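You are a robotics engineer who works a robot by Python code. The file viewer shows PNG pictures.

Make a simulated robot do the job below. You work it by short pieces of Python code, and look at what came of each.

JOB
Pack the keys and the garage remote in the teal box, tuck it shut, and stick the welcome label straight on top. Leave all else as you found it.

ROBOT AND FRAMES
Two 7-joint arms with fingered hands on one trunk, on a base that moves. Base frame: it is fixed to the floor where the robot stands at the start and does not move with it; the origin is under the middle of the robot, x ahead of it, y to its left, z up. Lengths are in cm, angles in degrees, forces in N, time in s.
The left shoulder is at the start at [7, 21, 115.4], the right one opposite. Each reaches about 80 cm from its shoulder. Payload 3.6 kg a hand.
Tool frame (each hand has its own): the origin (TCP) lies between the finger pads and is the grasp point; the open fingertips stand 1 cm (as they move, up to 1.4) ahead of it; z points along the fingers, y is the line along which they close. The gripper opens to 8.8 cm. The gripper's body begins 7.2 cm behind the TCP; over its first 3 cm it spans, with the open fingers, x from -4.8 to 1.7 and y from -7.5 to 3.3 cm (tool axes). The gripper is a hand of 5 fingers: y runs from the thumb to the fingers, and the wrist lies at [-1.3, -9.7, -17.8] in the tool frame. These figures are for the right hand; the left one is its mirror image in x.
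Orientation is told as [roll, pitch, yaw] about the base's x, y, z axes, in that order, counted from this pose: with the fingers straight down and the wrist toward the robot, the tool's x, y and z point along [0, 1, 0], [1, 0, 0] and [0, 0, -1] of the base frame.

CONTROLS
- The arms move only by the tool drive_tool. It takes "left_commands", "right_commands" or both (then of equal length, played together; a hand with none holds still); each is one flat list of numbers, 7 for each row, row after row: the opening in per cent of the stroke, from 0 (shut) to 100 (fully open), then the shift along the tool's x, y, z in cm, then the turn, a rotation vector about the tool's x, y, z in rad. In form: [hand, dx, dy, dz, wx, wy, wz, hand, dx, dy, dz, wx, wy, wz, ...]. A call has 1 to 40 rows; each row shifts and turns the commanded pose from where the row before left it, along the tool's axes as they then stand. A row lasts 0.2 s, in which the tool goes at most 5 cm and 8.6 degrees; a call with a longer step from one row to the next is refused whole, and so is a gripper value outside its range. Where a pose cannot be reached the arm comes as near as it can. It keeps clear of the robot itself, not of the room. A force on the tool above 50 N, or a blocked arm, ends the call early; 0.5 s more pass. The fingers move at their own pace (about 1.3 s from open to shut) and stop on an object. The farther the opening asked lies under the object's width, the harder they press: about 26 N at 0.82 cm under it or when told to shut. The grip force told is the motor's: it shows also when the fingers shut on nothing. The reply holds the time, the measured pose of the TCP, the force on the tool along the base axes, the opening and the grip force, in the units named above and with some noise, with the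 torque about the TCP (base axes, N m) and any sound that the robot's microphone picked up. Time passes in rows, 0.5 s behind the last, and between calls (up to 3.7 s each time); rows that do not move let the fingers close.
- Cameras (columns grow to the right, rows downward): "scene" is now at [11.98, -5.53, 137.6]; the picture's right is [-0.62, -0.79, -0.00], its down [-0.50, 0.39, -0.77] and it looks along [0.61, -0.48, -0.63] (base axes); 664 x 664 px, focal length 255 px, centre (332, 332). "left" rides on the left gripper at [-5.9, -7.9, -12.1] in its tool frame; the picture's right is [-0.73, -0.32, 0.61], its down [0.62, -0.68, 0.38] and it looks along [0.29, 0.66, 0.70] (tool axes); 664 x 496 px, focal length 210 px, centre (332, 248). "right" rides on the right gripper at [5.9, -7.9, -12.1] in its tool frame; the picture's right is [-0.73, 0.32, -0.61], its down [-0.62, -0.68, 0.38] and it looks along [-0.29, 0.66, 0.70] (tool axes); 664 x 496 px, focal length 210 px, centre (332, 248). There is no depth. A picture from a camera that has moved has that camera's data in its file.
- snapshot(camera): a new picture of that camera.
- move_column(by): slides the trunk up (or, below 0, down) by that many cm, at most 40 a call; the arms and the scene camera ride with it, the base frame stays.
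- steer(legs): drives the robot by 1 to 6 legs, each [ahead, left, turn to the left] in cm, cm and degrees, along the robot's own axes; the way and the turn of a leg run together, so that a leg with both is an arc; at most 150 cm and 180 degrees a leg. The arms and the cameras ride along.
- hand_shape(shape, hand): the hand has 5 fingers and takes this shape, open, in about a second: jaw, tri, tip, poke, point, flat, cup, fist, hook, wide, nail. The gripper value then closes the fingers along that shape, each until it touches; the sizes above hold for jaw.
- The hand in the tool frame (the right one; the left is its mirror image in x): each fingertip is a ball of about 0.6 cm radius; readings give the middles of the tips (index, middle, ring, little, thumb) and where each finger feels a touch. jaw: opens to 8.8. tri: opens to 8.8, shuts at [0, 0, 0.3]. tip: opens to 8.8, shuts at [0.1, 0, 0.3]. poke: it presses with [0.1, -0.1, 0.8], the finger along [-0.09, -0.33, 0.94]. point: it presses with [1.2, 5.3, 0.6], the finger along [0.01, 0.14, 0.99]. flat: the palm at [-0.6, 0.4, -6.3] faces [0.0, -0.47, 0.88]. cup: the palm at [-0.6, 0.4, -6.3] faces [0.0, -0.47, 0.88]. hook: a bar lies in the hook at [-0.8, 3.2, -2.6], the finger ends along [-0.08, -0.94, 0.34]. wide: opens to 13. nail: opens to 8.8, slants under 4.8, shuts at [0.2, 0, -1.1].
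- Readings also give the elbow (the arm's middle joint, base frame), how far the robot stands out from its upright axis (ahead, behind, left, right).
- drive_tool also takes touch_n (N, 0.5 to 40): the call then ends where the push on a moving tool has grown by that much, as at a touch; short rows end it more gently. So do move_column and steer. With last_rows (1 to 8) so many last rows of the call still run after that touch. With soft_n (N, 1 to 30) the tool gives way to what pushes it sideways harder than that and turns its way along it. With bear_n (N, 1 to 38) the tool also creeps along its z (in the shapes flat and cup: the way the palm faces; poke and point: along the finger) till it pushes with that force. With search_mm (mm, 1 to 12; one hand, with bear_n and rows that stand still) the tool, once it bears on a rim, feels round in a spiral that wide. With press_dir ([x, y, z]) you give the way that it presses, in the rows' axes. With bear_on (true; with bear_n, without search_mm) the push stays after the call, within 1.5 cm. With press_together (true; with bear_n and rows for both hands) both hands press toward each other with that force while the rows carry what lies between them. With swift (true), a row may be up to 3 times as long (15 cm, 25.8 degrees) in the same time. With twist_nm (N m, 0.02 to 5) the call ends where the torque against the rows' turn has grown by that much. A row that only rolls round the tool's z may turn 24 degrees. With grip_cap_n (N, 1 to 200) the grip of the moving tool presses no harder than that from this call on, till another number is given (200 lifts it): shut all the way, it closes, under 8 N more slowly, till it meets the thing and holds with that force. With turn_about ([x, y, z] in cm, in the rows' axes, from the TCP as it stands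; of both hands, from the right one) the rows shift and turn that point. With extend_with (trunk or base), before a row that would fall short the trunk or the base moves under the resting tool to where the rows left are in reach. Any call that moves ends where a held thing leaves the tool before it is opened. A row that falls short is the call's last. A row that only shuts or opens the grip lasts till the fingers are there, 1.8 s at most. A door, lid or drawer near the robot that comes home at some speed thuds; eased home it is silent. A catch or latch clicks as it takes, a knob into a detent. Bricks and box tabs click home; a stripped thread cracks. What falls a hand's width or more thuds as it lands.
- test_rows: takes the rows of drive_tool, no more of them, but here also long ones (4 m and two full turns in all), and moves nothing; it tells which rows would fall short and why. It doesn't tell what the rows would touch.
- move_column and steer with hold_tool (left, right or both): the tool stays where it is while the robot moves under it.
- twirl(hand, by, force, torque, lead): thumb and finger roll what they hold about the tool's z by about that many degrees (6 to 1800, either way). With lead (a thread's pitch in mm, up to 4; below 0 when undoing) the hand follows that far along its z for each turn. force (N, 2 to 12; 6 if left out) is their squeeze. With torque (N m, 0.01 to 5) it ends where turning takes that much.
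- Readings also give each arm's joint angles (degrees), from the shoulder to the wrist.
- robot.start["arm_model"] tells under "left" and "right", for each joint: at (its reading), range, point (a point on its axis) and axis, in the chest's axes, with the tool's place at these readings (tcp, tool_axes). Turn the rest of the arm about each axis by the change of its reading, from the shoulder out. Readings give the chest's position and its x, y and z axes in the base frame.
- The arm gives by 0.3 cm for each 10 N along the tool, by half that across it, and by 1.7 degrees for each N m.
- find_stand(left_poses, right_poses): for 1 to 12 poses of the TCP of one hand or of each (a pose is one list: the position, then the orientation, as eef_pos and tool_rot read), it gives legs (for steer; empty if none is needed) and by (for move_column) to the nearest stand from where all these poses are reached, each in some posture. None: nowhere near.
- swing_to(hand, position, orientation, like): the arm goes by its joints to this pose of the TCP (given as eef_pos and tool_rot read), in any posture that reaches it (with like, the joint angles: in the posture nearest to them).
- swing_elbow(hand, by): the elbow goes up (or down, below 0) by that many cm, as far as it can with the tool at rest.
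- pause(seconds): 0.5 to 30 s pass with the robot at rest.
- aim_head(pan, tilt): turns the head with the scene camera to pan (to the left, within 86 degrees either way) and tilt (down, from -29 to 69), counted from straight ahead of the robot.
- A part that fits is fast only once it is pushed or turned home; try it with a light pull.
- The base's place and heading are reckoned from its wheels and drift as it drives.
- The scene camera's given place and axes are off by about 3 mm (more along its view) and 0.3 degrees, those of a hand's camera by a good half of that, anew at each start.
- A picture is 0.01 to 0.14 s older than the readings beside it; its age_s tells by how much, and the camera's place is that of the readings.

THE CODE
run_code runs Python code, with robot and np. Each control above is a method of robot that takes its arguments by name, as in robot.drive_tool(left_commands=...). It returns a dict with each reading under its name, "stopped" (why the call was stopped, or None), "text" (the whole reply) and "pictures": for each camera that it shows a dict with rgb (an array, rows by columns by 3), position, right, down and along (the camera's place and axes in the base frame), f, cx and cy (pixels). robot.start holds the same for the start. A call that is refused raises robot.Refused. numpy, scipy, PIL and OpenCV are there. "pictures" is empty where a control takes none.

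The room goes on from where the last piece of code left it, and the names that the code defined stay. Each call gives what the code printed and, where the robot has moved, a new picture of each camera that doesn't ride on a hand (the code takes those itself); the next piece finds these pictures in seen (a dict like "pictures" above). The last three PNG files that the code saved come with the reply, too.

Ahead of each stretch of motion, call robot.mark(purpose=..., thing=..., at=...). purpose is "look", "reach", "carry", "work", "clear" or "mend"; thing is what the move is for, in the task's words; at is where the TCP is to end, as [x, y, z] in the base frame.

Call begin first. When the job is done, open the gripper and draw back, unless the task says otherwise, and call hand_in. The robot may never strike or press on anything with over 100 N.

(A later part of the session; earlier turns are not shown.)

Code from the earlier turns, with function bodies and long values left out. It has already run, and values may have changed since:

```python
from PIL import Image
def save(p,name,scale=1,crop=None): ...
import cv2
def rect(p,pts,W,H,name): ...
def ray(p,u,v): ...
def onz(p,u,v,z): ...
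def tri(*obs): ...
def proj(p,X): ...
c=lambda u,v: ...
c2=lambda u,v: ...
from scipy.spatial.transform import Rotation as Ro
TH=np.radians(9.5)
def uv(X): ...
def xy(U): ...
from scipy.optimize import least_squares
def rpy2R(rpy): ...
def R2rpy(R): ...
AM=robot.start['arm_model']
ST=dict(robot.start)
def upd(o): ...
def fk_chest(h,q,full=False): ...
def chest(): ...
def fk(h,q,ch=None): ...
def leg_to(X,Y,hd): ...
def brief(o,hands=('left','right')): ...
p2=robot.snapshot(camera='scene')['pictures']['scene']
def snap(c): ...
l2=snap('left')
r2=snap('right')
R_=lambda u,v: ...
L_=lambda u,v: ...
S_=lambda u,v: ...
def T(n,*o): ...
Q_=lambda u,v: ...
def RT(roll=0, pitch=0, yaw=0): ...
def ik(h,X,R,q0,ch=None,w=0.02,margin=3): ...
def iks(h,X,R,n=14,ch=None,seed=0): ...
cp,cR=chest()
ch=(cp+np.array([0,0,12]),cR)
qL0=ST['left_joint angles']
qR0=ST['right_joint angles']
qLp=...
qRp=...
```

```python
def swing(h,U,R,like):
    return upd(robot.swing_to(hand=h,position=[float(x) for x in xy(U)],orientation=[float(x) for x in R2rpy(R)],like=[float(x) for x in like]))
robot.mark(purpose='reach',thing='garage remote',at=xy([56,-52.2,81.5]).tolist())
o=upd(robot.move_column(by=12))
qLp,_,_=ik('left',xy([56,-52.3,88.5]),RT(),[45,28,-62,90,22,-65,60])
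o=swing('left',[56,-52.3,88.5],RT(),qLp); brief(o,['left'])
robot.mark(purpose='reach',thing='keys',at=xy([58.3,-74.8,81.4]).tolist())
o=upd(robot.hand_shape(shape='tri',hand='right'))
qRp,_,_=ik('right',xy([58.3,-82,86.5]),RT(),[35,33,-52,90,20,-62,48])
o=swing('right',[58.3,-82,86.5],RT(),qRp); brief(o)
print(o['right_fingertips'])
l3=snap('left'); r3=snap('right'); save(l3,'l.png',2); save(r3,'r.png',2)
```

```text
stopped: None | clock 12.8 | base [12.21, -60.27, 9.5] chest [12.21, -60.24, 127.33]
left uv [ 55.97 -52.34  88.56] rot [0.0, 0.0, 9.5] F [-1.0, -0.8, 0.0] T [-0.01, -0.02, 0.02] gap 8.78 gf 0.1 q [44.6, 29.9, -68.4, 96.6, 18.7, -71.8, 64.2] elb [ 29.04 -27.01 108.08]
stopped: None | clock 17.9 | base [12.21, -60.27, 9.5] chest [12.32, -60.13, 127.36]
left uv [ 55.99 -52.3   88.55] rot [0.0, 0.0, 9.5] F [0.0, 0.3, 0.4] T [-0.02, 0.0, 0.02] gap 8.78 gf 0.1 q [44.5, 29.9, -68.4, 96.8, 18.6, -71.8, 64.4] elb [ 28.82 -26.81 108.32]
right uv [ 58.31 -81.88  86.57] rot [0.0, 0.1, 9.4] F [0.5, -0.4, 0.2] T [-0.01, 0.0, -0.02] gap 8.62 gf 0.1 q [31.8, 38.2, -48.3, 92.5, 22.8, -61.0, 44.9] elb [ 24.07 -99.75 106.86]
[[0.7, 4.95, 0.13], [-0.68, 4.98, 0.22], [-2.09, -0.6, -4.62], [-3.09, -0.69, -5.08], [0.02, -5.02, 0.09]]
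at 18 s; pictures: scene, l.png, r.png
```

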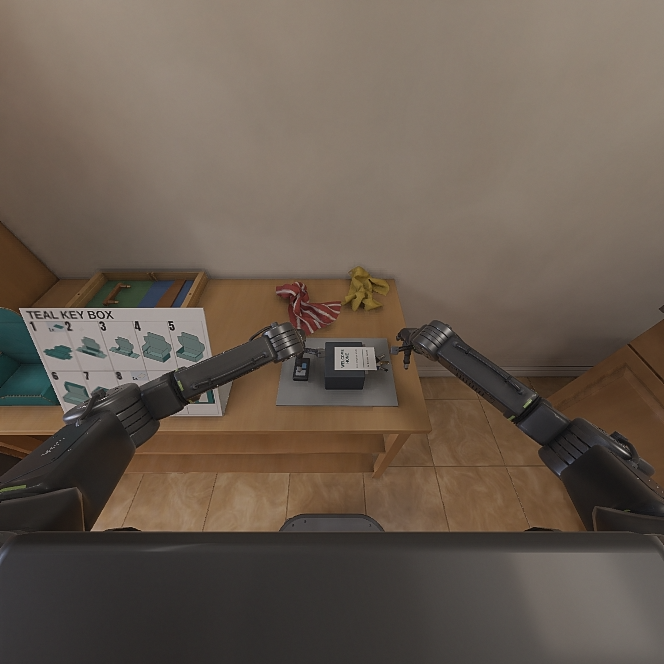

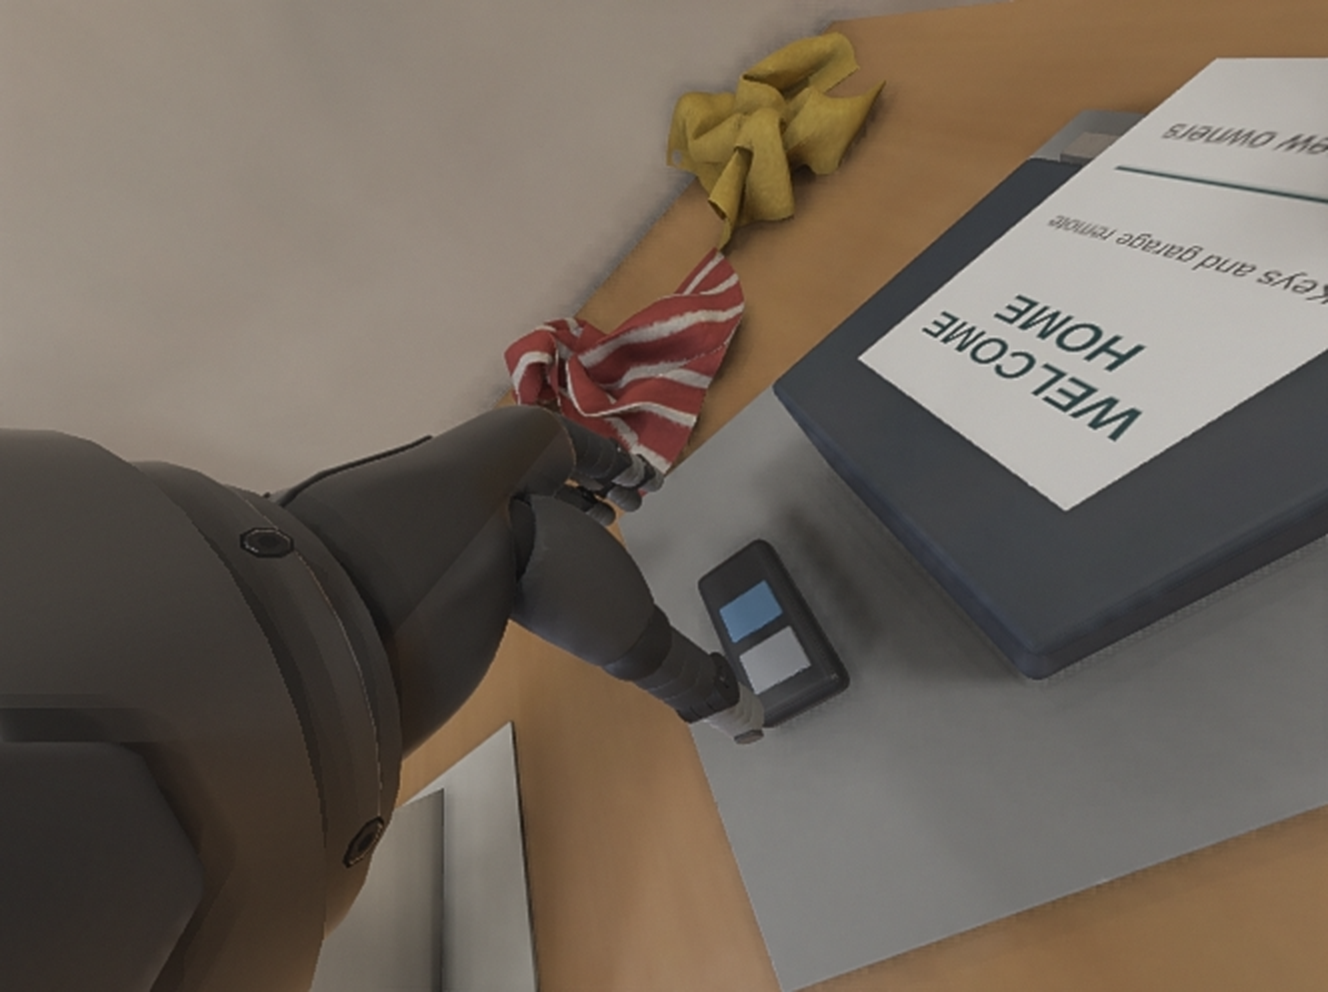

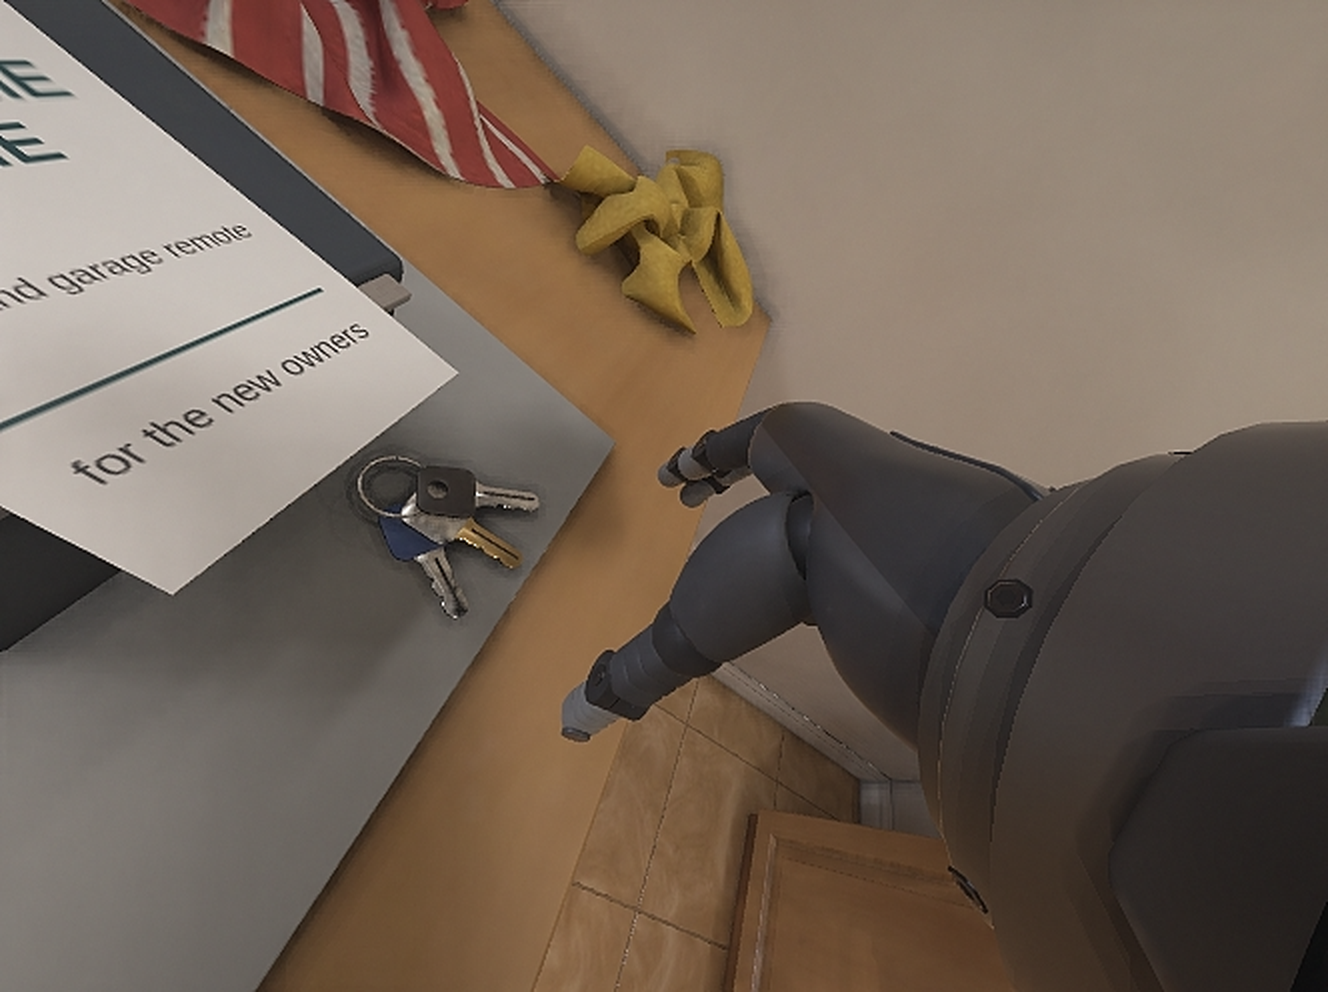

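```python
from PIL import ImageDraw
def ortho(p,O,A,B,ar,br,ppc=60,name='o.png',grid=1,marks=()):
    # picture of the plane O + a*A + b*B (table frame); a to the right, b upward
    a=np.arange(ar[0],ar[1],np.sign(ar[1]-ar[0])/ppc); b=np.arange(br[1],br[0],-np.sign(br[1]-br[0])/ppc)
    aa,bb=np.meshgrid(a,b)
    X=xy(O)[None,None]+aa[...,None]*xy(A)+bb[...,None]*xy(B)
    d=X-np.array(p['position']); z=d@np.array(p['along'])
    U=p['cx']+p['f']*(d@np.array(p['right']))/z-0.5; V=p['cy']+p['f']*(d@np.array(p['down']))/z-0.5
    U[z<=0]=-10
    im=Image.fromarray(cv2.remap(np.asarray(p['rgb']).astype(np.uint8),U.astype(np.float32),V.astype(np.float32),cv2.INTER_CUBIC))
    dr=ImageDraw.Draw(im,'RGBA')
    if grid:
        for t in np.arange(np.ceil(min(ar)/grid)*grid,max(ar),grid):
            x=abs(t-ar[0])*ppc; dr.line([(x,0),(x,im.height)],fill=(255,255,0,60)); dr.text((x+2,2),'%g'%t,fill=(255,255,0,255))
        for t in np.arange(np.ceil(min(br)/grid)*grid,max(br),grid):
            y=abs(t-br[1])*ppc; dr.line([(0,y),(im.width,y)],fill=(255,255,0,60)); dr.text((2,y+2),'%g'%t,fill=(255,255,0,255))
    if name: im.save(name)
    return im
def top(p,z,vr,ur,ppc=60,name='o.png',grid=1): return ortho(p,[0,0,z],[0,1,0],[1,0,0],vr,ur,ppc,name,grid)
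top(r3,80.9,(-69,-81),(52,64),80,'a.png')
top(l3,82.2,(-46,-60),(49,63),70,'b.png')
save(r3,'c.png',9,(160,210,290,320))
T('black head hole',(r3,437/2,489/2),R_(1020,808),L_(900,292))
T('gold tip',(r3,520/2,563/2),R_(1158,950),L_(1108,208))
T('blue tip',(r3,458/2,617/2),R_(1048,977),L_(1195,352))
T('mat BR',(r3,616/2,441/2),R_(1398,878),(l2,895/2,513/2))
T('lab free near',(r3,173/2,595/2),R_(698,596),L_(1075,628))
T('lab free far',(r3,458/2,373/2),R_(1005,541),L_(787,262),(l3,1218/2,58/2))
T('grey btn fr',(l3,810/2,665/2),Q_(415,503),L_(265,1008))
```

```text
black head hole [ 58.97 -74.1   81.12] [0.11 0.17 0.22]
gold tip [ 58.4  -78.63  80.96] [0.04 0.08 0.1 ]
blue tip [ 55.32 -77.95  80.65] [0.04 0.04 0.08]
mat BR [ 68.25 -79.24  80.49] [0.04 0.12 0.08]
lab free near [ 51.26 -73.03  87.89] [0.07 0.09 0.09]
lab free far [ 58.87 -73.05  87.98] [0.06 0.08 0.12 0.05]
grey btn fr [ 52.69 -53.15  82.84] [0.12 0.05 0.09]
at 18 s; pictures: a.png, b.png, c.png
```

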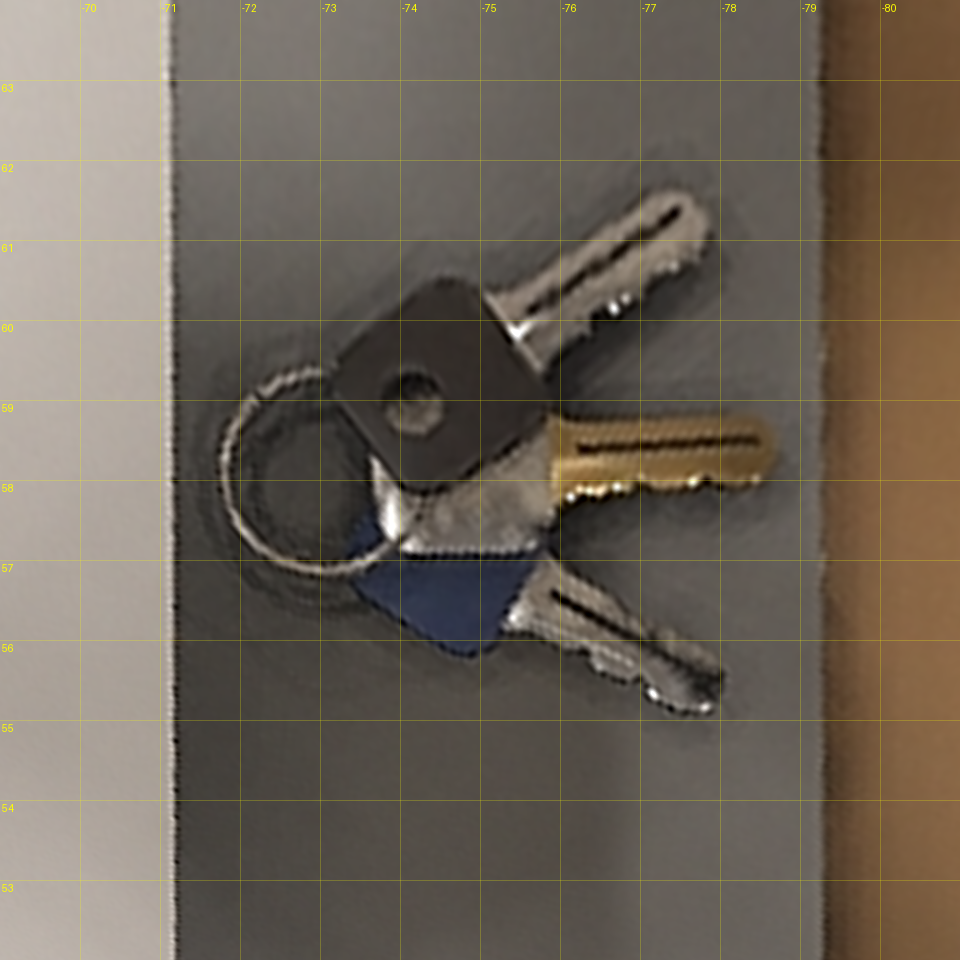

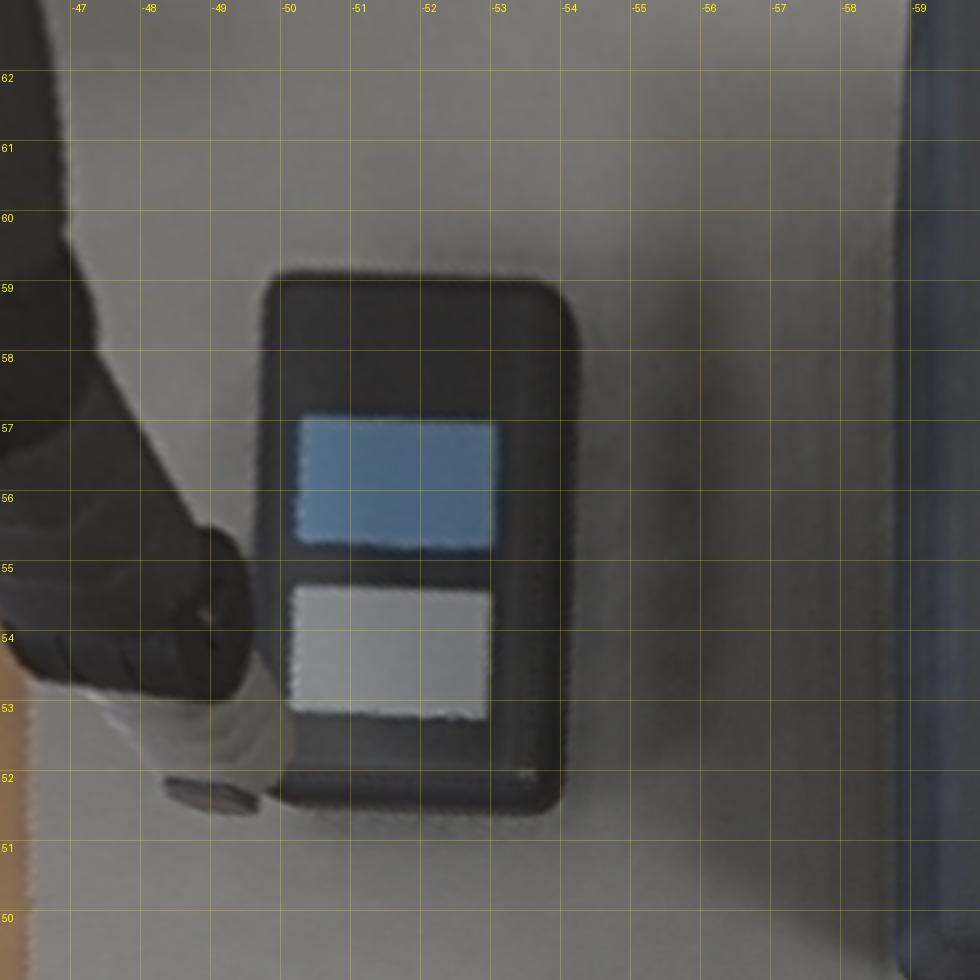

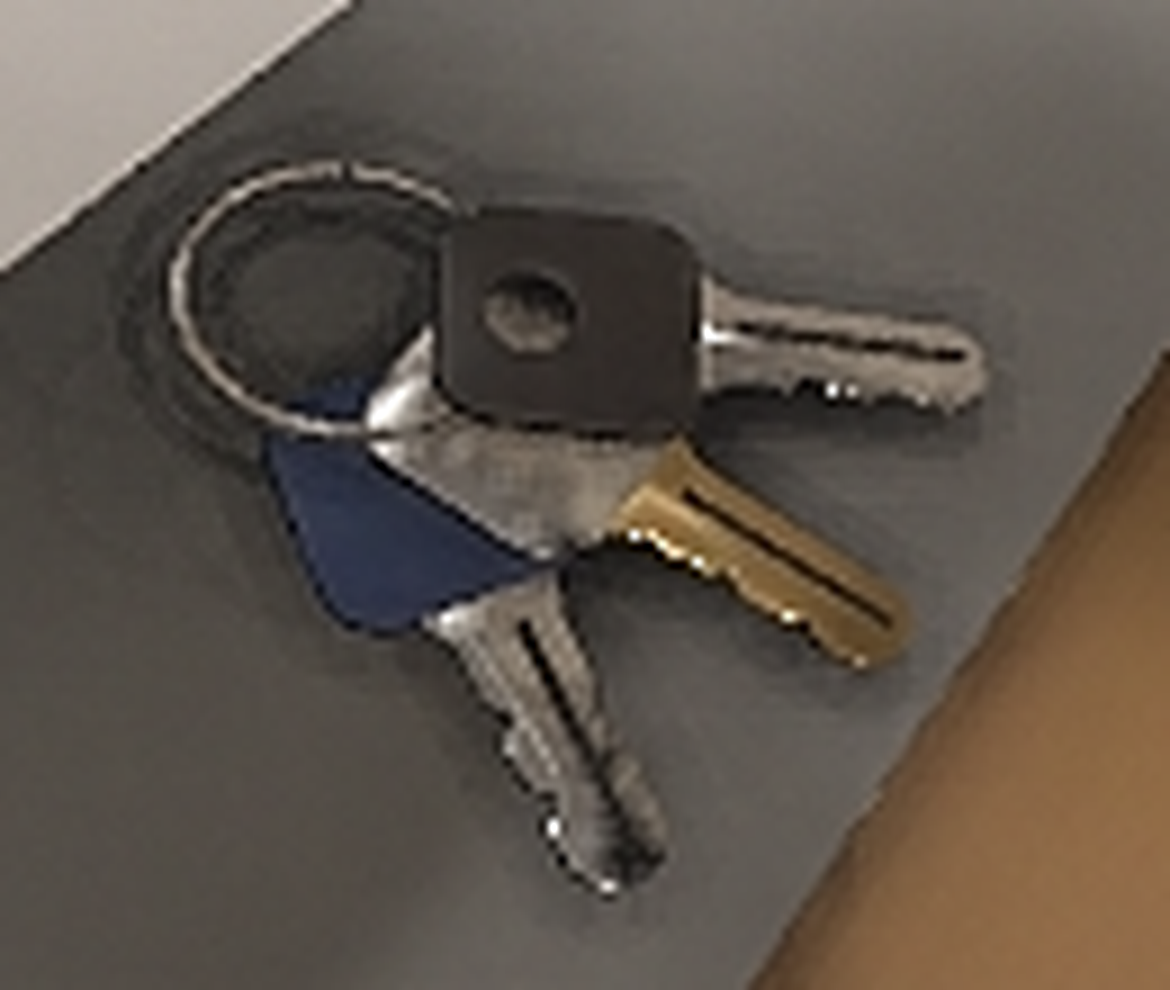

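```python
from scipy.spatial.transform import Slerp
from scipy.interpolate import PchipInterpolator
def cur(h): return uv(ST[h+'_eef_pos']),rpy2R(ST[h+'_tool_rot'])
def rows_from(h,poses,start=None):
    U,R=start or cur(h); X=xy(U); out=[]
    for (U2,R2,g) in poses:
        X2=xy(U2); out+= [float(g),*map(float,R.T@(X2-X)),*map(float,Ro.from_matrix(R.T@R2).as_rotvec())]; X,R=X2,R2
    return out
def path(h,way,g0,step=3.0,dstep=6.5,n=None,ease=True,start=None):
    # way: list of (U,R,g); smooth curve through them
    U,R=start or cur(h); Us=[np.array(U,float)]+[np.array(w[0],float) for w in way]; Rs=[R]+[w[1] for w in way]; gs=[g0]+[w[2] for w in way]
    s=[0]
    for i in range(1,len(Us)):
        s.append(s[-1]+max(np.linalg.norm(Us[i]-Us[i-1])/step,np.degrees(Ro.from_matrix(Rs[i-1].T@Rs[i]).magnitude())/dstep,0.3))
    s=np.array(s); P=PchipInterpolator(s,np.array(Us)) if len(s)>2 else (lambda t:Us[0]+(Us[1]-Us[0])*t/s[-1])
    SL=Slerp(s,Ro.from_matrix(np.array(Rs)))
    N=n or int(np.ceil(s[-1]))+(2 if ease else 0)
    w=np.ones(N)
    if ease and N>3: w[0]=w[-1]=0.4; w[1]=w[-2]=0.8
    t=np.minimum(np.cumsum(w)/w.sum()*s[-1],s[-1])
    return [(P(x),SL(x).as_matrix(),float(np.interp(x,s,gs))) for x in t]
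def hold(poses,n,g=None): 
    U,R,g0=poses[-1]; return poses+[(U,R,g0 if g is None else g)]*n
def drive(L=None,R=None,test=False,**kw):
    a={}
    if L is not None and R is not None:
        n=max(len(L),len(R)); L=hold(L,n-len(L)); R=hold(R,n-len(R))
    if L is not None: a['left_commands']=rows_from('left',L)
    if R is not None: a['right_commands']=rows_from('right',R)
    if test: return robot.test_rows(**a)
    return upd(robot.drive_tool(**a,**kw))
robot.mark(purpose='reach',thing='garage remote',at=xy([55.4,-52.15,81.9]).tolist())
Lp=path('left',[([55.4,-52.15,84.5],RT(0,0,-1.5),100),([55.4,-52.15,81.9],RT(0,0,-1.5),100)],100,step=1.3)
o=drive(L=Lp,touch_n=4); brief(o,['left'])
if not o['stopped']:
    U,R=cur('left'); o=drive(L=[(U,R,60)]*2,grip_cap_n=12); brief(o,['left']); print(o['left_fingertips'])
save(snap('left'),'l.png',2)
```

```text
stopped: None | clock 21.1 | base [12.21, -60.27, 9.5] chest [12.31, -60.13, 127.36]
left uv [ 55.48 -52.01  81.9 ] rot [0.1, 0.3, 7.9] F [-0.1, 0.1, 0.6] T [0.04, -0.02, 0.01] gap 8.78 gf 0.0 q [39.5, 27.7, -70.2, 87.9, 13.5, -62.0, 64.4] elb [ 27.57 -28.67 106.23]
  >> left joints allow a turn about the tool's z of: [50.0, -30.0]
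stopped: None | clock 22.3 | base [12.21, -60.27, 9.5] chest [12.32, -60.13, 127.36]
left uv [ 55.49 -52.    81.88] rot [0.2, 0.2, 7.9] F [0.2, 0.1, 0.4] T [0.01, 0.0, 0.0] gap 7.26 gf 11.9 q [39.5, 27.7, -70.2, 87.8, 13.4, -62.0, 64.5] elb [ 27.57 -28.67 106.23]
  >> left_mean force: [0.05, -0.16, -0.2]
  >> left_touch: [[-0.6, 3.92, 0.09], [0.89, 3.89, 0.25], [2.2, 3.92, 0.01], -, [0.02, -3.93, -0.18]]
  >> right_mean force: [-0.06, -0.48, 0.05]
  >> left joints allow a turn about the tool's z of: [50.0, -30.0]
[[-0.49, 4.28, 0.27], [0.97, 4.21, 0.35], [2.28, 4.27, -0.02], [3.61, 3.76, -1.18], [0.07, -4.27, 0.21]]
at 22 s; pictures: scene, l.png
```

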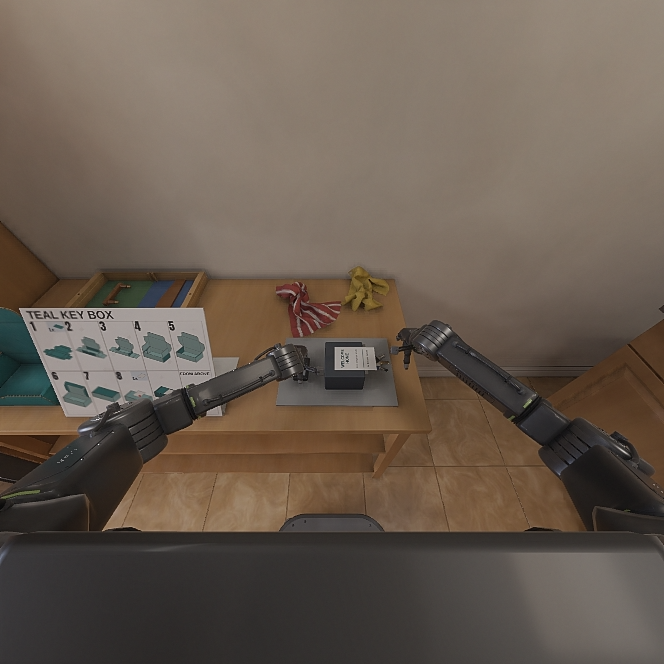

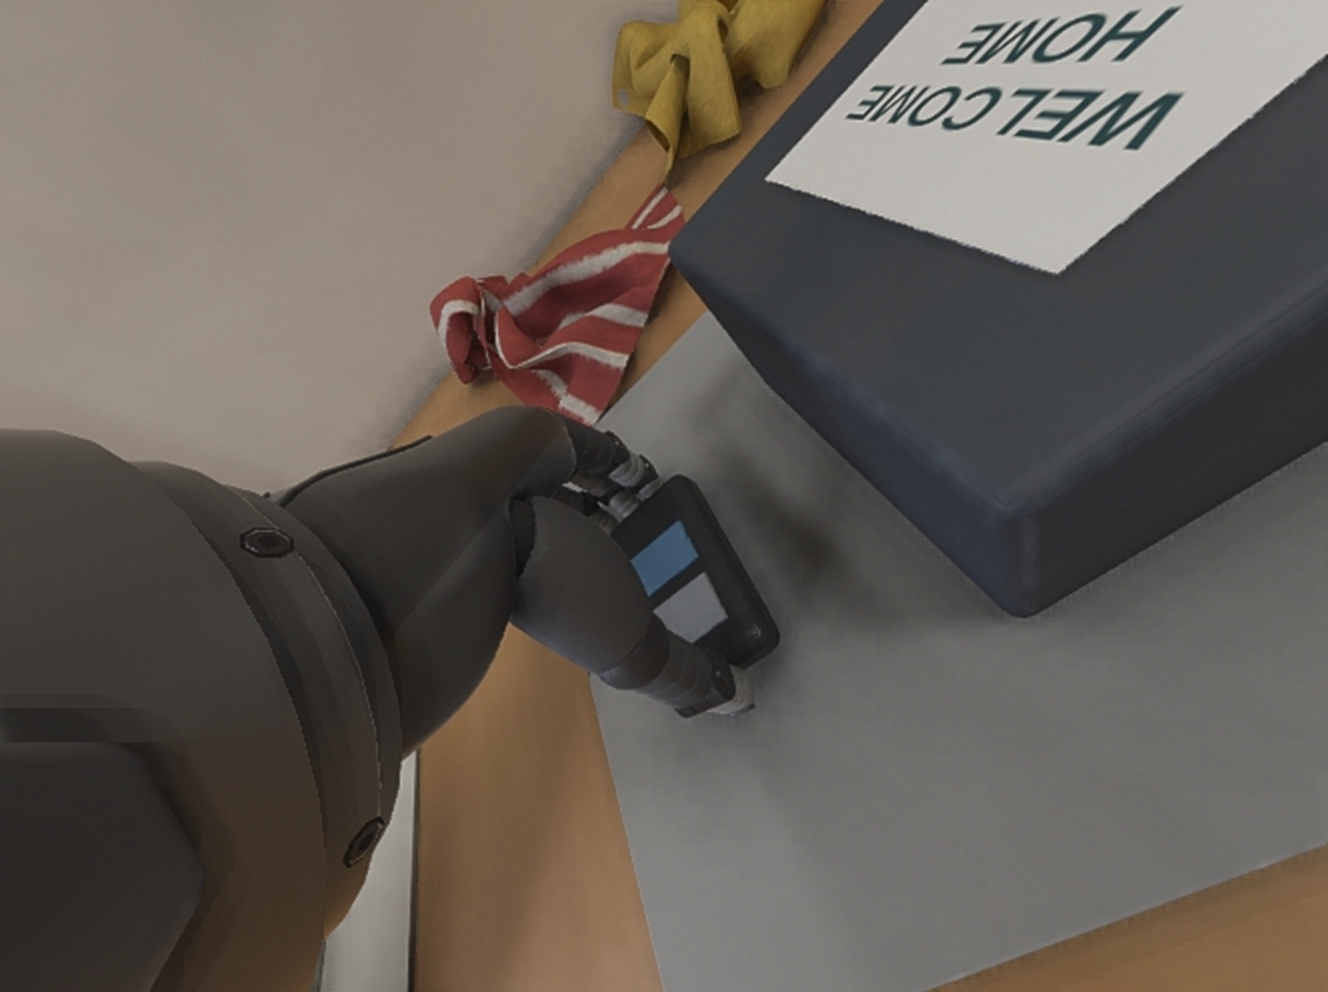

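```python
robot.mark(purpose='reach',thing='keys',at=xy([58.15,-75.35,81.3]).tolist())
RK=RT(2,-3,0)
Rp=path('right',[([58.2,-77.2,84],RK,72),([58.15,-75.4,82.5],RK,70)],100,step=1.5)
o=drive(R=Rp); brief(o,['right']); print(o['right_fingertips'])
Rp=path('right',[([58.15,-75.35,80.9],RK,70)],70,step=0.2,ease=False)
o=drive(R=Rp,touch_n=2); brief(o,['right']); print(o['right_fingertips'])
r4=snap('right'); save(r4,'r.png',4,(200,150,480,420))
```

```text
stopped: None | clock 24.4 | base [12.21, -60.27, 9.5] chest [12.32, -60.09, 127.36]
right uv [ 58.29 -75.32  82.51] rot [1.8, -3.0, 9.3] F [-0.3, -0.1, 0.2] T [0.02, 0.05, -0.01] gap 6.46 gf 0.0 q [28.8, 28.2, -50.4, 86.6, 10.6, -56.7, 51.1] elb [ 24.06 -94.86 103.87]
  >> left_touch: [[-0.49, 3.88, 0.18], [0.9, 3.88, 0.3], [2.35, 3.92, -0.03], -, [-0.12, -3.96, -0.2]]
  >> right joints allow a turn about the tool's z of: [40.0, -110.0]
[[0.77, 3.68, 0.33], [-0.81, 3.74, 0.18], [-2.09, -0.6, -4.62], [-3.0, -0.69, -5.25], [0.04, -3.67, 0.3]]
stopped: stopped in row 6 (right hand): the force on the tool changed by as much as was asked; the commanded pose now lies on the row's line, as far along as the tool got | clock 26.0 | base [12.21, -60.27, 9.5] chest [12.32, -60.1, 127.36]
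right uv [ 58.08 -75.42  81.74] rot [1.9, -3.0, 9.3] F [0.3, 0.1, 0.9] T [-0.01, 0.01, 0.03] gap 6.49 gf 0.1 q [28.3, 28.0, -50.5, 85.6, 10.1, -55.7, 51.3] elb [ 23.95 -94.81 103.79]
  >> left_touch: [[-0.43, 3.94, -0.05], [0.92, 3.87, 0.29], [2.23, 3.87, -0.01], -, [-0.11, -3.9, -0.26]]
  >> right joints allow a turn about the tool's z of: [40.0, -110.0]
  >> stopped in row 6 (right hand): the force on the tool changed by as much as was asked; the commanded pose now lies on the row's line, as far along as the tool got
[[0.77, 3.68, 0.33], [-0.81, 3.74, 0.18], [-2.09, -0.6, -4.62], [-3.0, -0.69, -5.25], [0.01, -3.84, 0.33]]
at 26 s; pictures: scene, r.png
```

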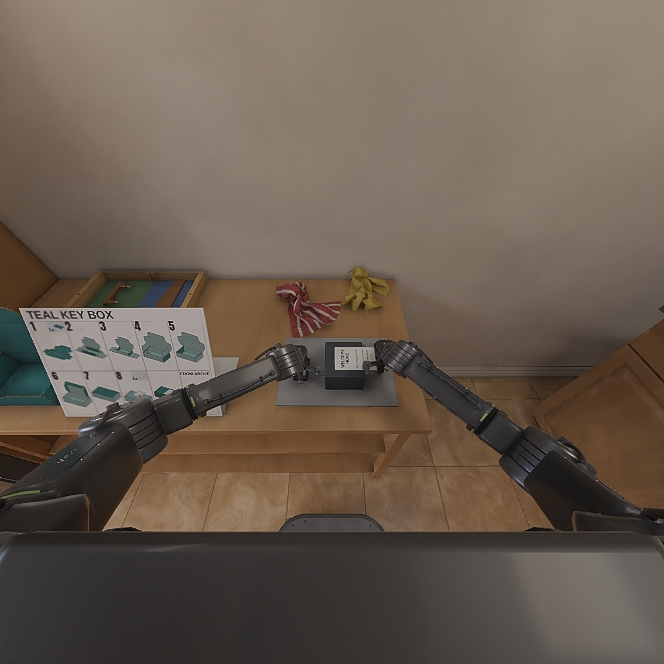

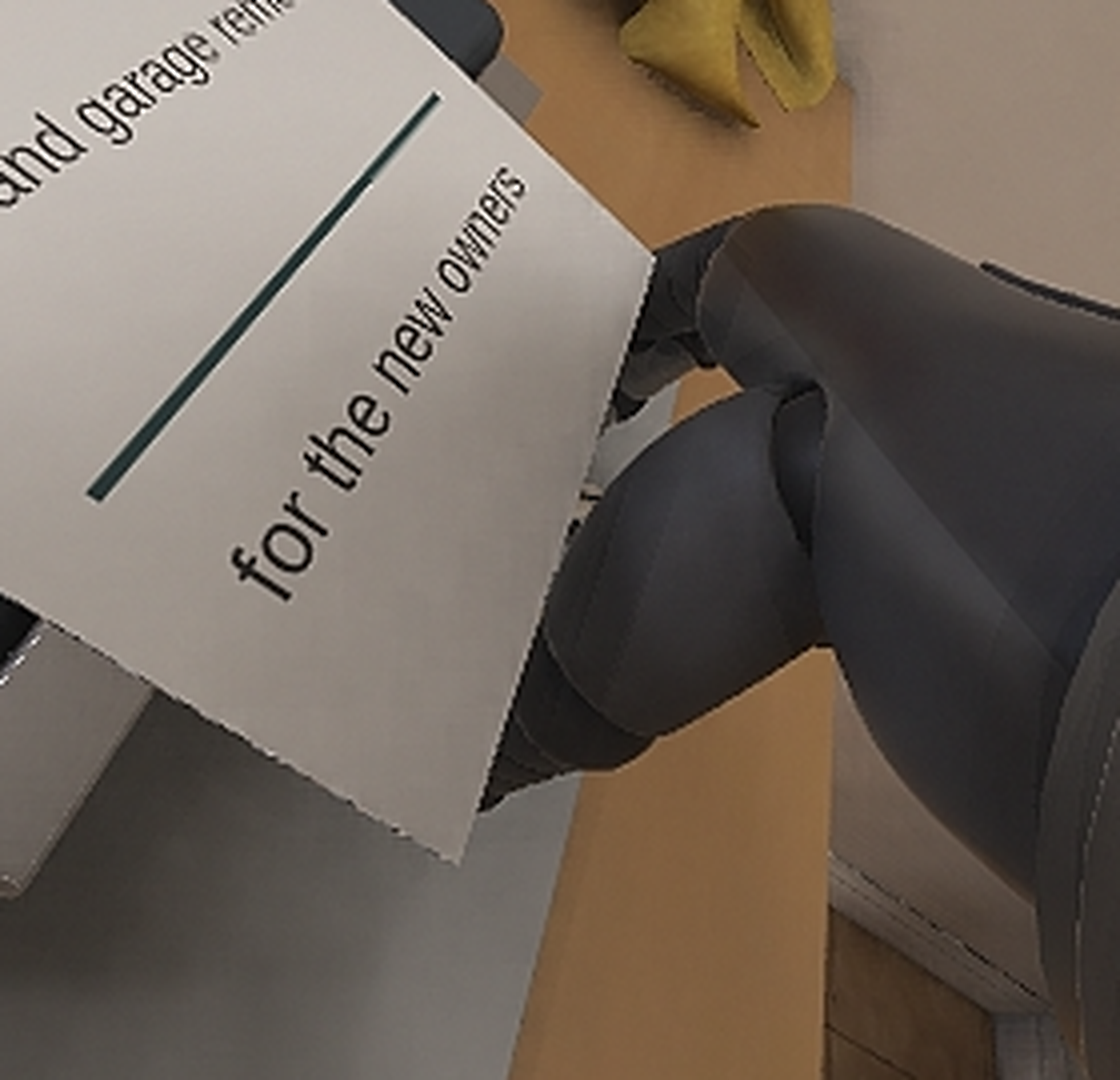

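```python
o=upd(robot.drive_tool(right_commands=[20,0,0,0,0,0,0]*4,bear_n=2,grip_cap_n=10)); brief(o,['right']); print(o['right_fingertips'])
p4=snap('scene'); save(p4,'a.png',10,(340,325,430,405))
```

```text
stopped: None | clock 28.1 | base [12.21, -60.27, 9.5] chest [12.28, -60.09, 127.36]
right uv [ 58.2  -75.37  81.86] rot [1.9, -3.2, 9.4] F [0.8, 0.1, 2.4] T [-0.01, 0.03, 0.0] gap 3.25 gf 9.7 q [28.3, 28.1, -50.4, 85.8, 10.1, -55.6, 51.2] elb [ 23.92 -94.68 103.46]
  >> left_mean force: [-0.07, -0.3, -0.13]
  >> left_touch: [[-0.52, 3.9, 0.12], [0.87, 3.84, 0.37], [2.31, 3.87, -0.02], -, [0.03, -3.87, -0.24]]
  >> right_mean force: [0.44, 0.64, 2.75]
  >> right_touch: [[0.6, 2.12, 0.92], [-0.96, 1.89, 0.93], -, -, [-0.16, -2.5, 0.88]]
  >> right joints allow a turn about the tool's z of: [40.0, -110.0]
[[0.73, 1.97, 0.33], [-0.81, 2.12, 0.34], [-2.06, -0.58, -5.33], [-3.01, -0.6, -5.81], [0.03, -2.41, 0.1]]
at 28 s; pictures: scene, a.png
```

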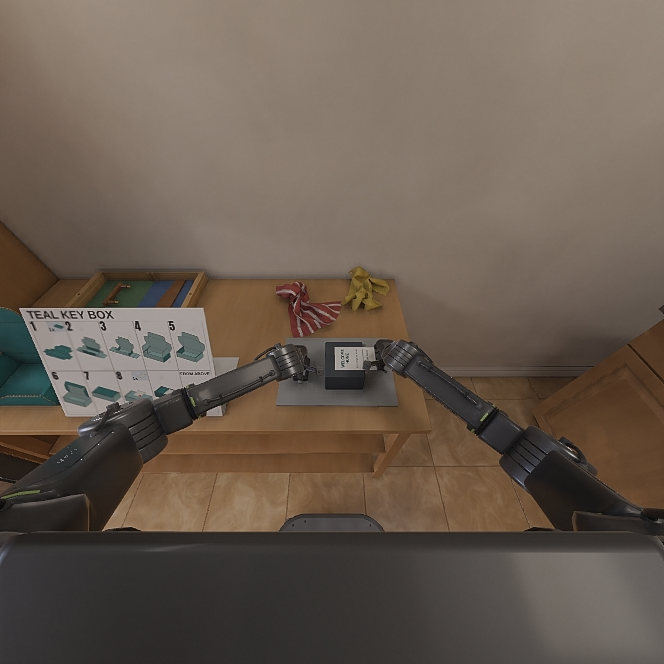

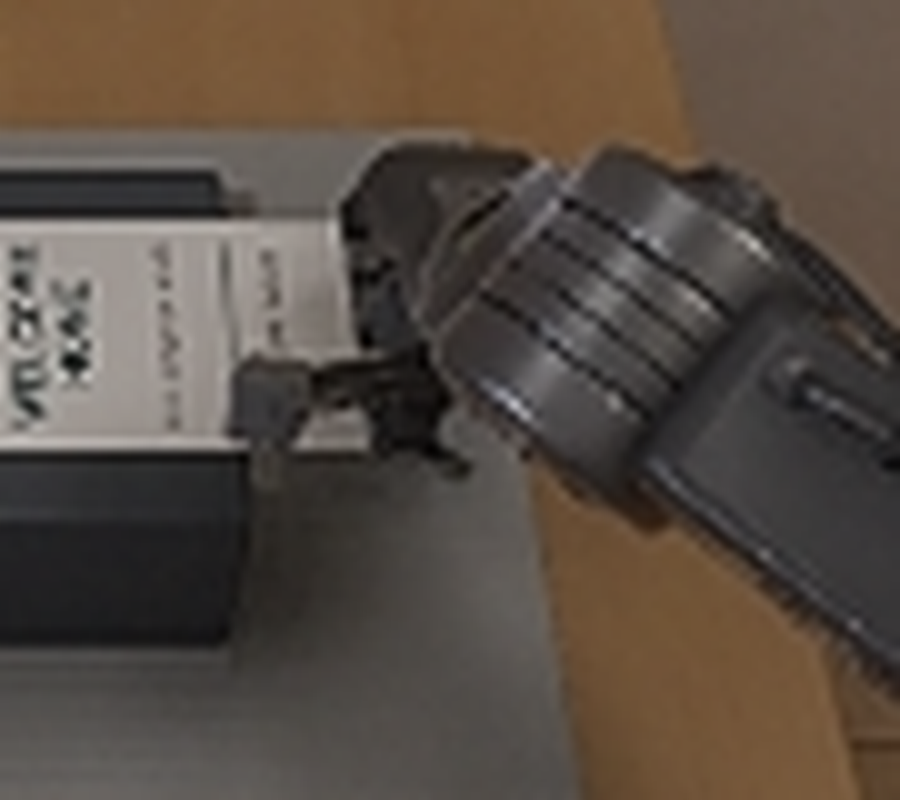

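```python
robot.mark(purpose='carry',thing='keys',at=xy([52,20,83]).tolist())
U,R=cur('right')
Rp=path('right',[(U+[0,0,1.2],R,20),(U+[0,-2.2,3.0],R,20)],20,step=0.7)
o=drive(R=Rp); brief(o,['right']); print(o['right_fingertips'])
r4=snap('right'); save(r4,'r.png',4,(150,150,430,420))
p4=snap('scene'); save(p4,'a.png',10,(340,325,430,405))
```

```text
stopped: None | clock 30.1 | base [12.21, -60.27, 9.5] chest [12.32, -60.12, 127.36]
right uv [ 58.   -77.76  84.79] rot [1.9, -3.2, 9.4] F [0.3, -0.2, 0.1] T [0.01, 0.01, -0.03] gap 3.27 gf 7.1 q [28.6, 32.6, -48.3, 91.5, 14.3, -58.6, 49.2] elb [ 23.9  -96.85 104.64]
  >> left_touch: [[-0.45, 3.8, 0.14], [0.88, 3.82, 0.46], [2.32, 3.97, 0.02], -, [-0.09, -3.86, -0.29]]
  >> right_touch: [[0.35, 2.09, 0.92], [-0.83, 1.98, 0.93], -, -, [-0.09, -2.45, 0.91]]
  >> right joints allow a turn about the tool's z of: [50.0, -120.0]
[[0.73, 1.97, 0.33], [-0.81, 2.12, 0.34], [-2.01, -0.25, -5.52], [-3.06, -0.53, -5.9], [0.07, -2.27, 0.21]]
at 30 s; pictures: scene, r.png, a.png
```

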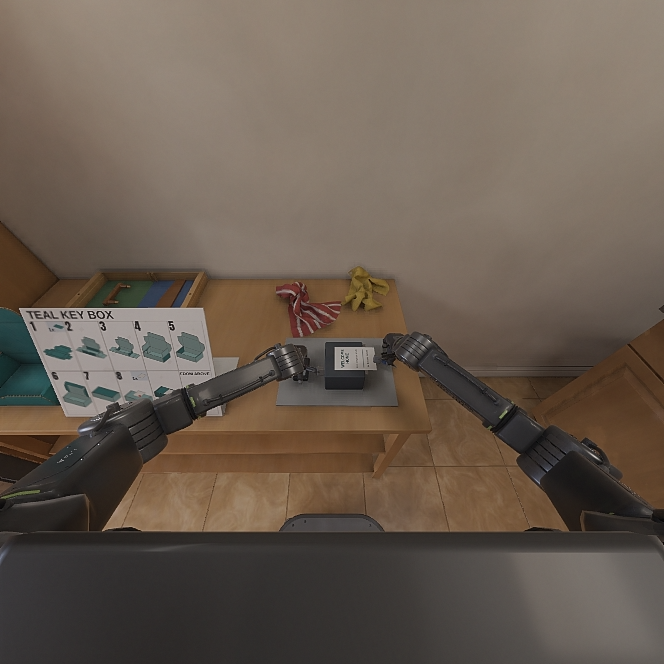

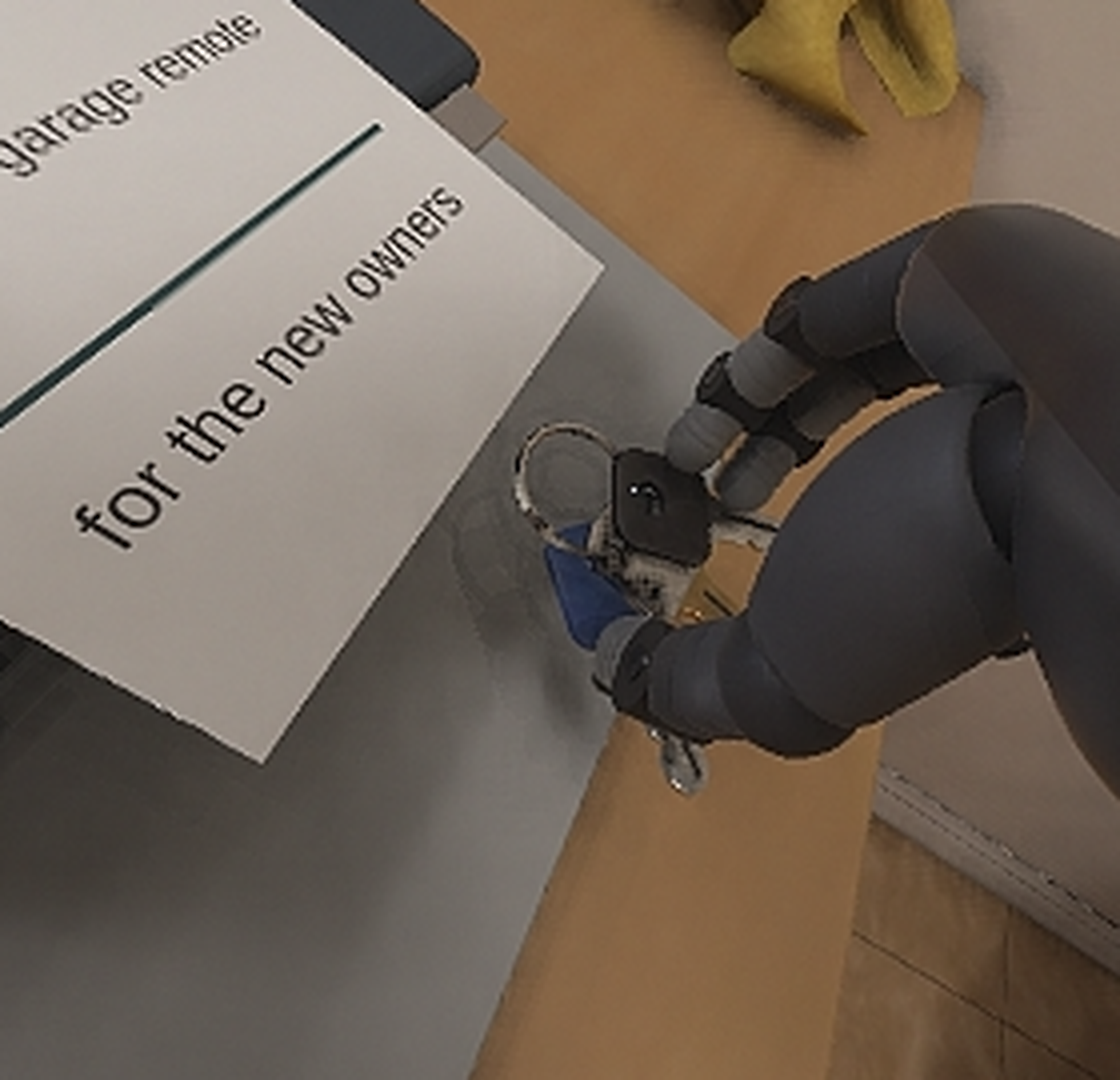

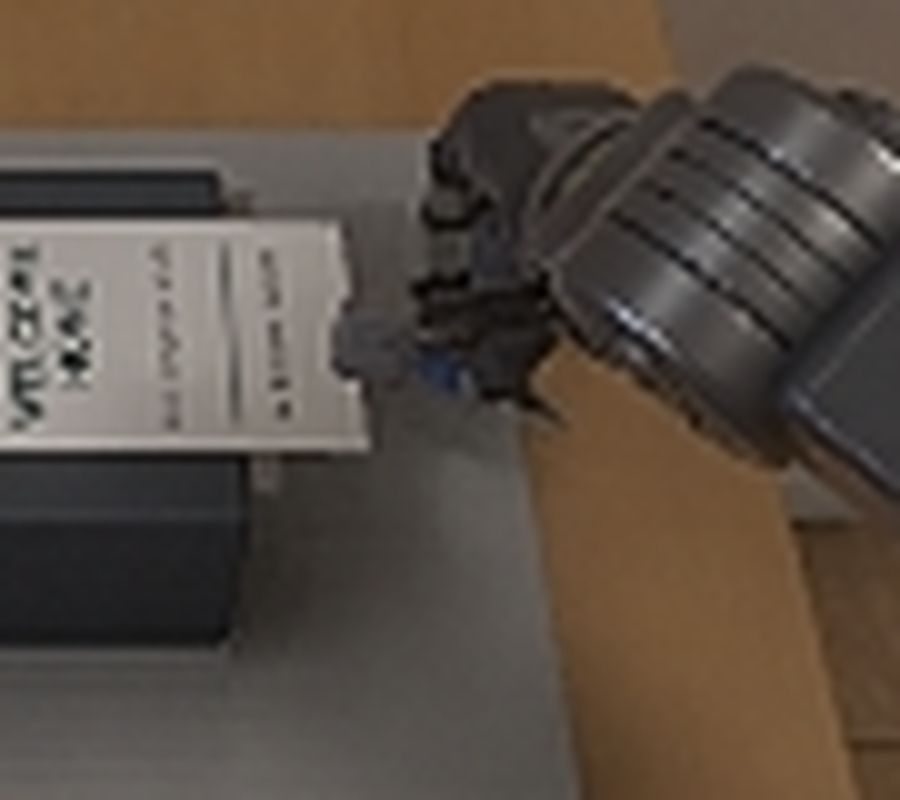

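```python
print(uv(ST['chest position']))
for pit in (-3,-12,-20):
    for z in (90,93):
        qL,e,a=ik('left',xy([45,-49,z]),RT(0,pit,0),ST['left_joint angles'])
        qR,e2,a2=ik('right',xy([45,-76,z]),RT(0,pit,0),ST['right_joint angles'])
        print(pit,z,qL.round(0),round(e,2),round(a,1),uv(fk('left',qL)[2][3]).round(0),qR.round(0),round(e2,2),round(a2,1),uv(fk('right',qR)[2][3]).round(0))
Lp=path('left',[([55.3,-52,85.5],RT(0,-2,-1.5),60),([51,-50.5,89.5],RT(0,-8,0),60),([45,-49,90.5],RT(0,-14,0),60)],60,step=1.6)
Rp=path('right',[([55,-79,87],RT(2,-5,0),20),([50,-78.5,89.8],RT(1,-9,0),20),([45,-76,90.5],RT(0,-14,0),20)],20,n=len(Lp))
print(drive(L=Lp,R=Rp,test=True)['text'])
```

```text
[  2.23 -61.33 127.36]
-3 90 [ 51.  46. -89. 124.  12. -78.  87.] 0.0 0.0 [ 27. -20. 113.] [ 17.  43. -50. 125.   6. -78.  61.] 0.0 0.0 [  18. -102.  105.]
-3 93 [  69.   46. -105.  128.   19.  -78.   96.] 0.0 0.0 [ 30. -20. 118.] [ 48.  53. -82. 129.  15. -78.  82.] 0.0 0.0 [  25. -105.  114.]
-12 90 [ 28.  44. -70. 125.  -6. -78.  77.] 0.0 0.0 [ 21. -21. 107.] [  9.  42. -48. 127.  -7. -72.  62.] 0.0 0.0 [  15. -101.  104.]
-12 93 [  1.  25. -34. 130. -11. -78.  42.] 0.0 0.0 [ 12. -29.  99.] [ 12.  43. -47. 131.  -4. -77.  61.] 0.0 0.0 [  16. -102.  105.]
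-20 90 [ 24.  44. -71. 125. -19. -75.  81.] 0.0 0.0 [ 19. -21. 106.] [  4.  42. -47. 127. -20. -66.  66.] 0.0 0.0 [  13. -101.  103.]
-20 93 [ 22.  44. -64. 130. -17. -78.  74.] 0.0 0.0 [ 19. -21. 106.] [  6.  43. -46. 132. -16. -71.  64.] 0.0 0.0 [  14. -102.  104.]
every row is in reach
left fingertips at the last pose, as now bent (base frame): [[56.6, -40.8, 91.2], [56.5, -39.4, 91.1], [56.1, -38.0, 91.5], [55.1, -36.9, 92.6], [48.3, -41.7, 89.1]]
right fingertips at the last pose, as now bent (base frame): [[58.9, -66.5, 90.7], [59.2, -67.9, 90.8], [55.8, -69.9, 95.8], [55.7, -70.9, 96.2], [54.9, -67.8, 89.8]]
at 30 s; pictures: scene
```

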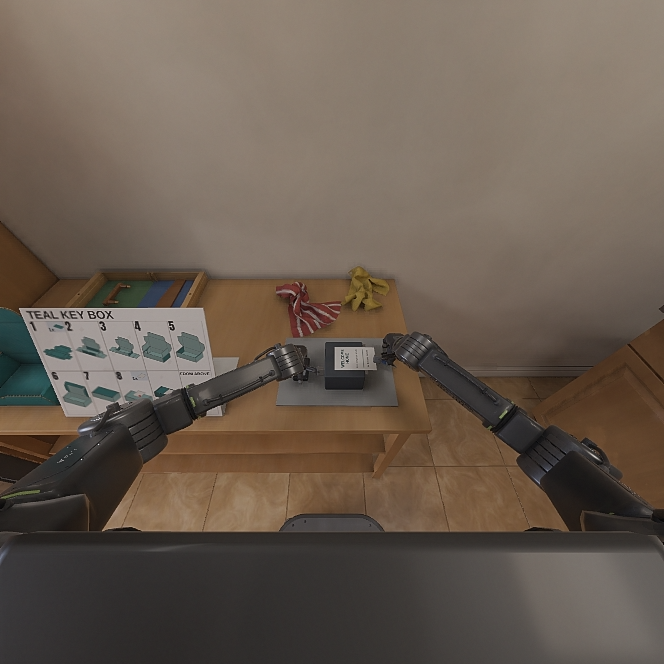

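```python
robot.mark(purpose='carry',thing='keys and garage remote',at=xy([52,24,83]).tolist())
o=drive(L=Lp,R=Rp); brief(o)
o=upd(robot.aim_head(pan=45,tilt=42))
```

```text
stopped: stopped in row 9 (right hand): the held thing left the tool; the commanded pose is now the measured one | clock 32.2 | base [12.21, -60.27, 9.5] chest [12.49, -59.98, 127.52]
left uv [ 52.   -50.81  89.06] rot [-0.1, -7.1, 9.1] F [0.3, 0.0, -0.9] T [0.0, 0.01, -0.02] gap 7.33 gf 12.4 q [37.0, 36.5, -68.3, 110.0, 6.2, -73.0, 70.5] elb [ 25.46 -24.07 107.06]
right uv [ 51.59 -78.74  89.43] rot [1.4, -8.0, 9.8] F [0.3, 1.1, 0.4] T [0.03, -0.01, 0.01] gap 2.0 gf 6.0 q [19.2, 42.9, -46.0, 114.7, 7.5, -65.4, 57.0] elb [  18.82 -101.57  105.83]
  >> left_touch: [[-0.44, 3.85, 0.16], [0.84, 3.97, 0.42], [2.33, 3.91, 0.03], -, [0.09, -3.87, -0.2]]
  >> left joints allow a turn about the tool's z of: [230.0, -10.0]
  >> right joints allow a turn about the tool's z of: [20.0, -230.0]
  >> stopped in row 9 (right hand): the held thing left the tool; the commanded pose is now the measured one
at 34 s; pictures: scene
```

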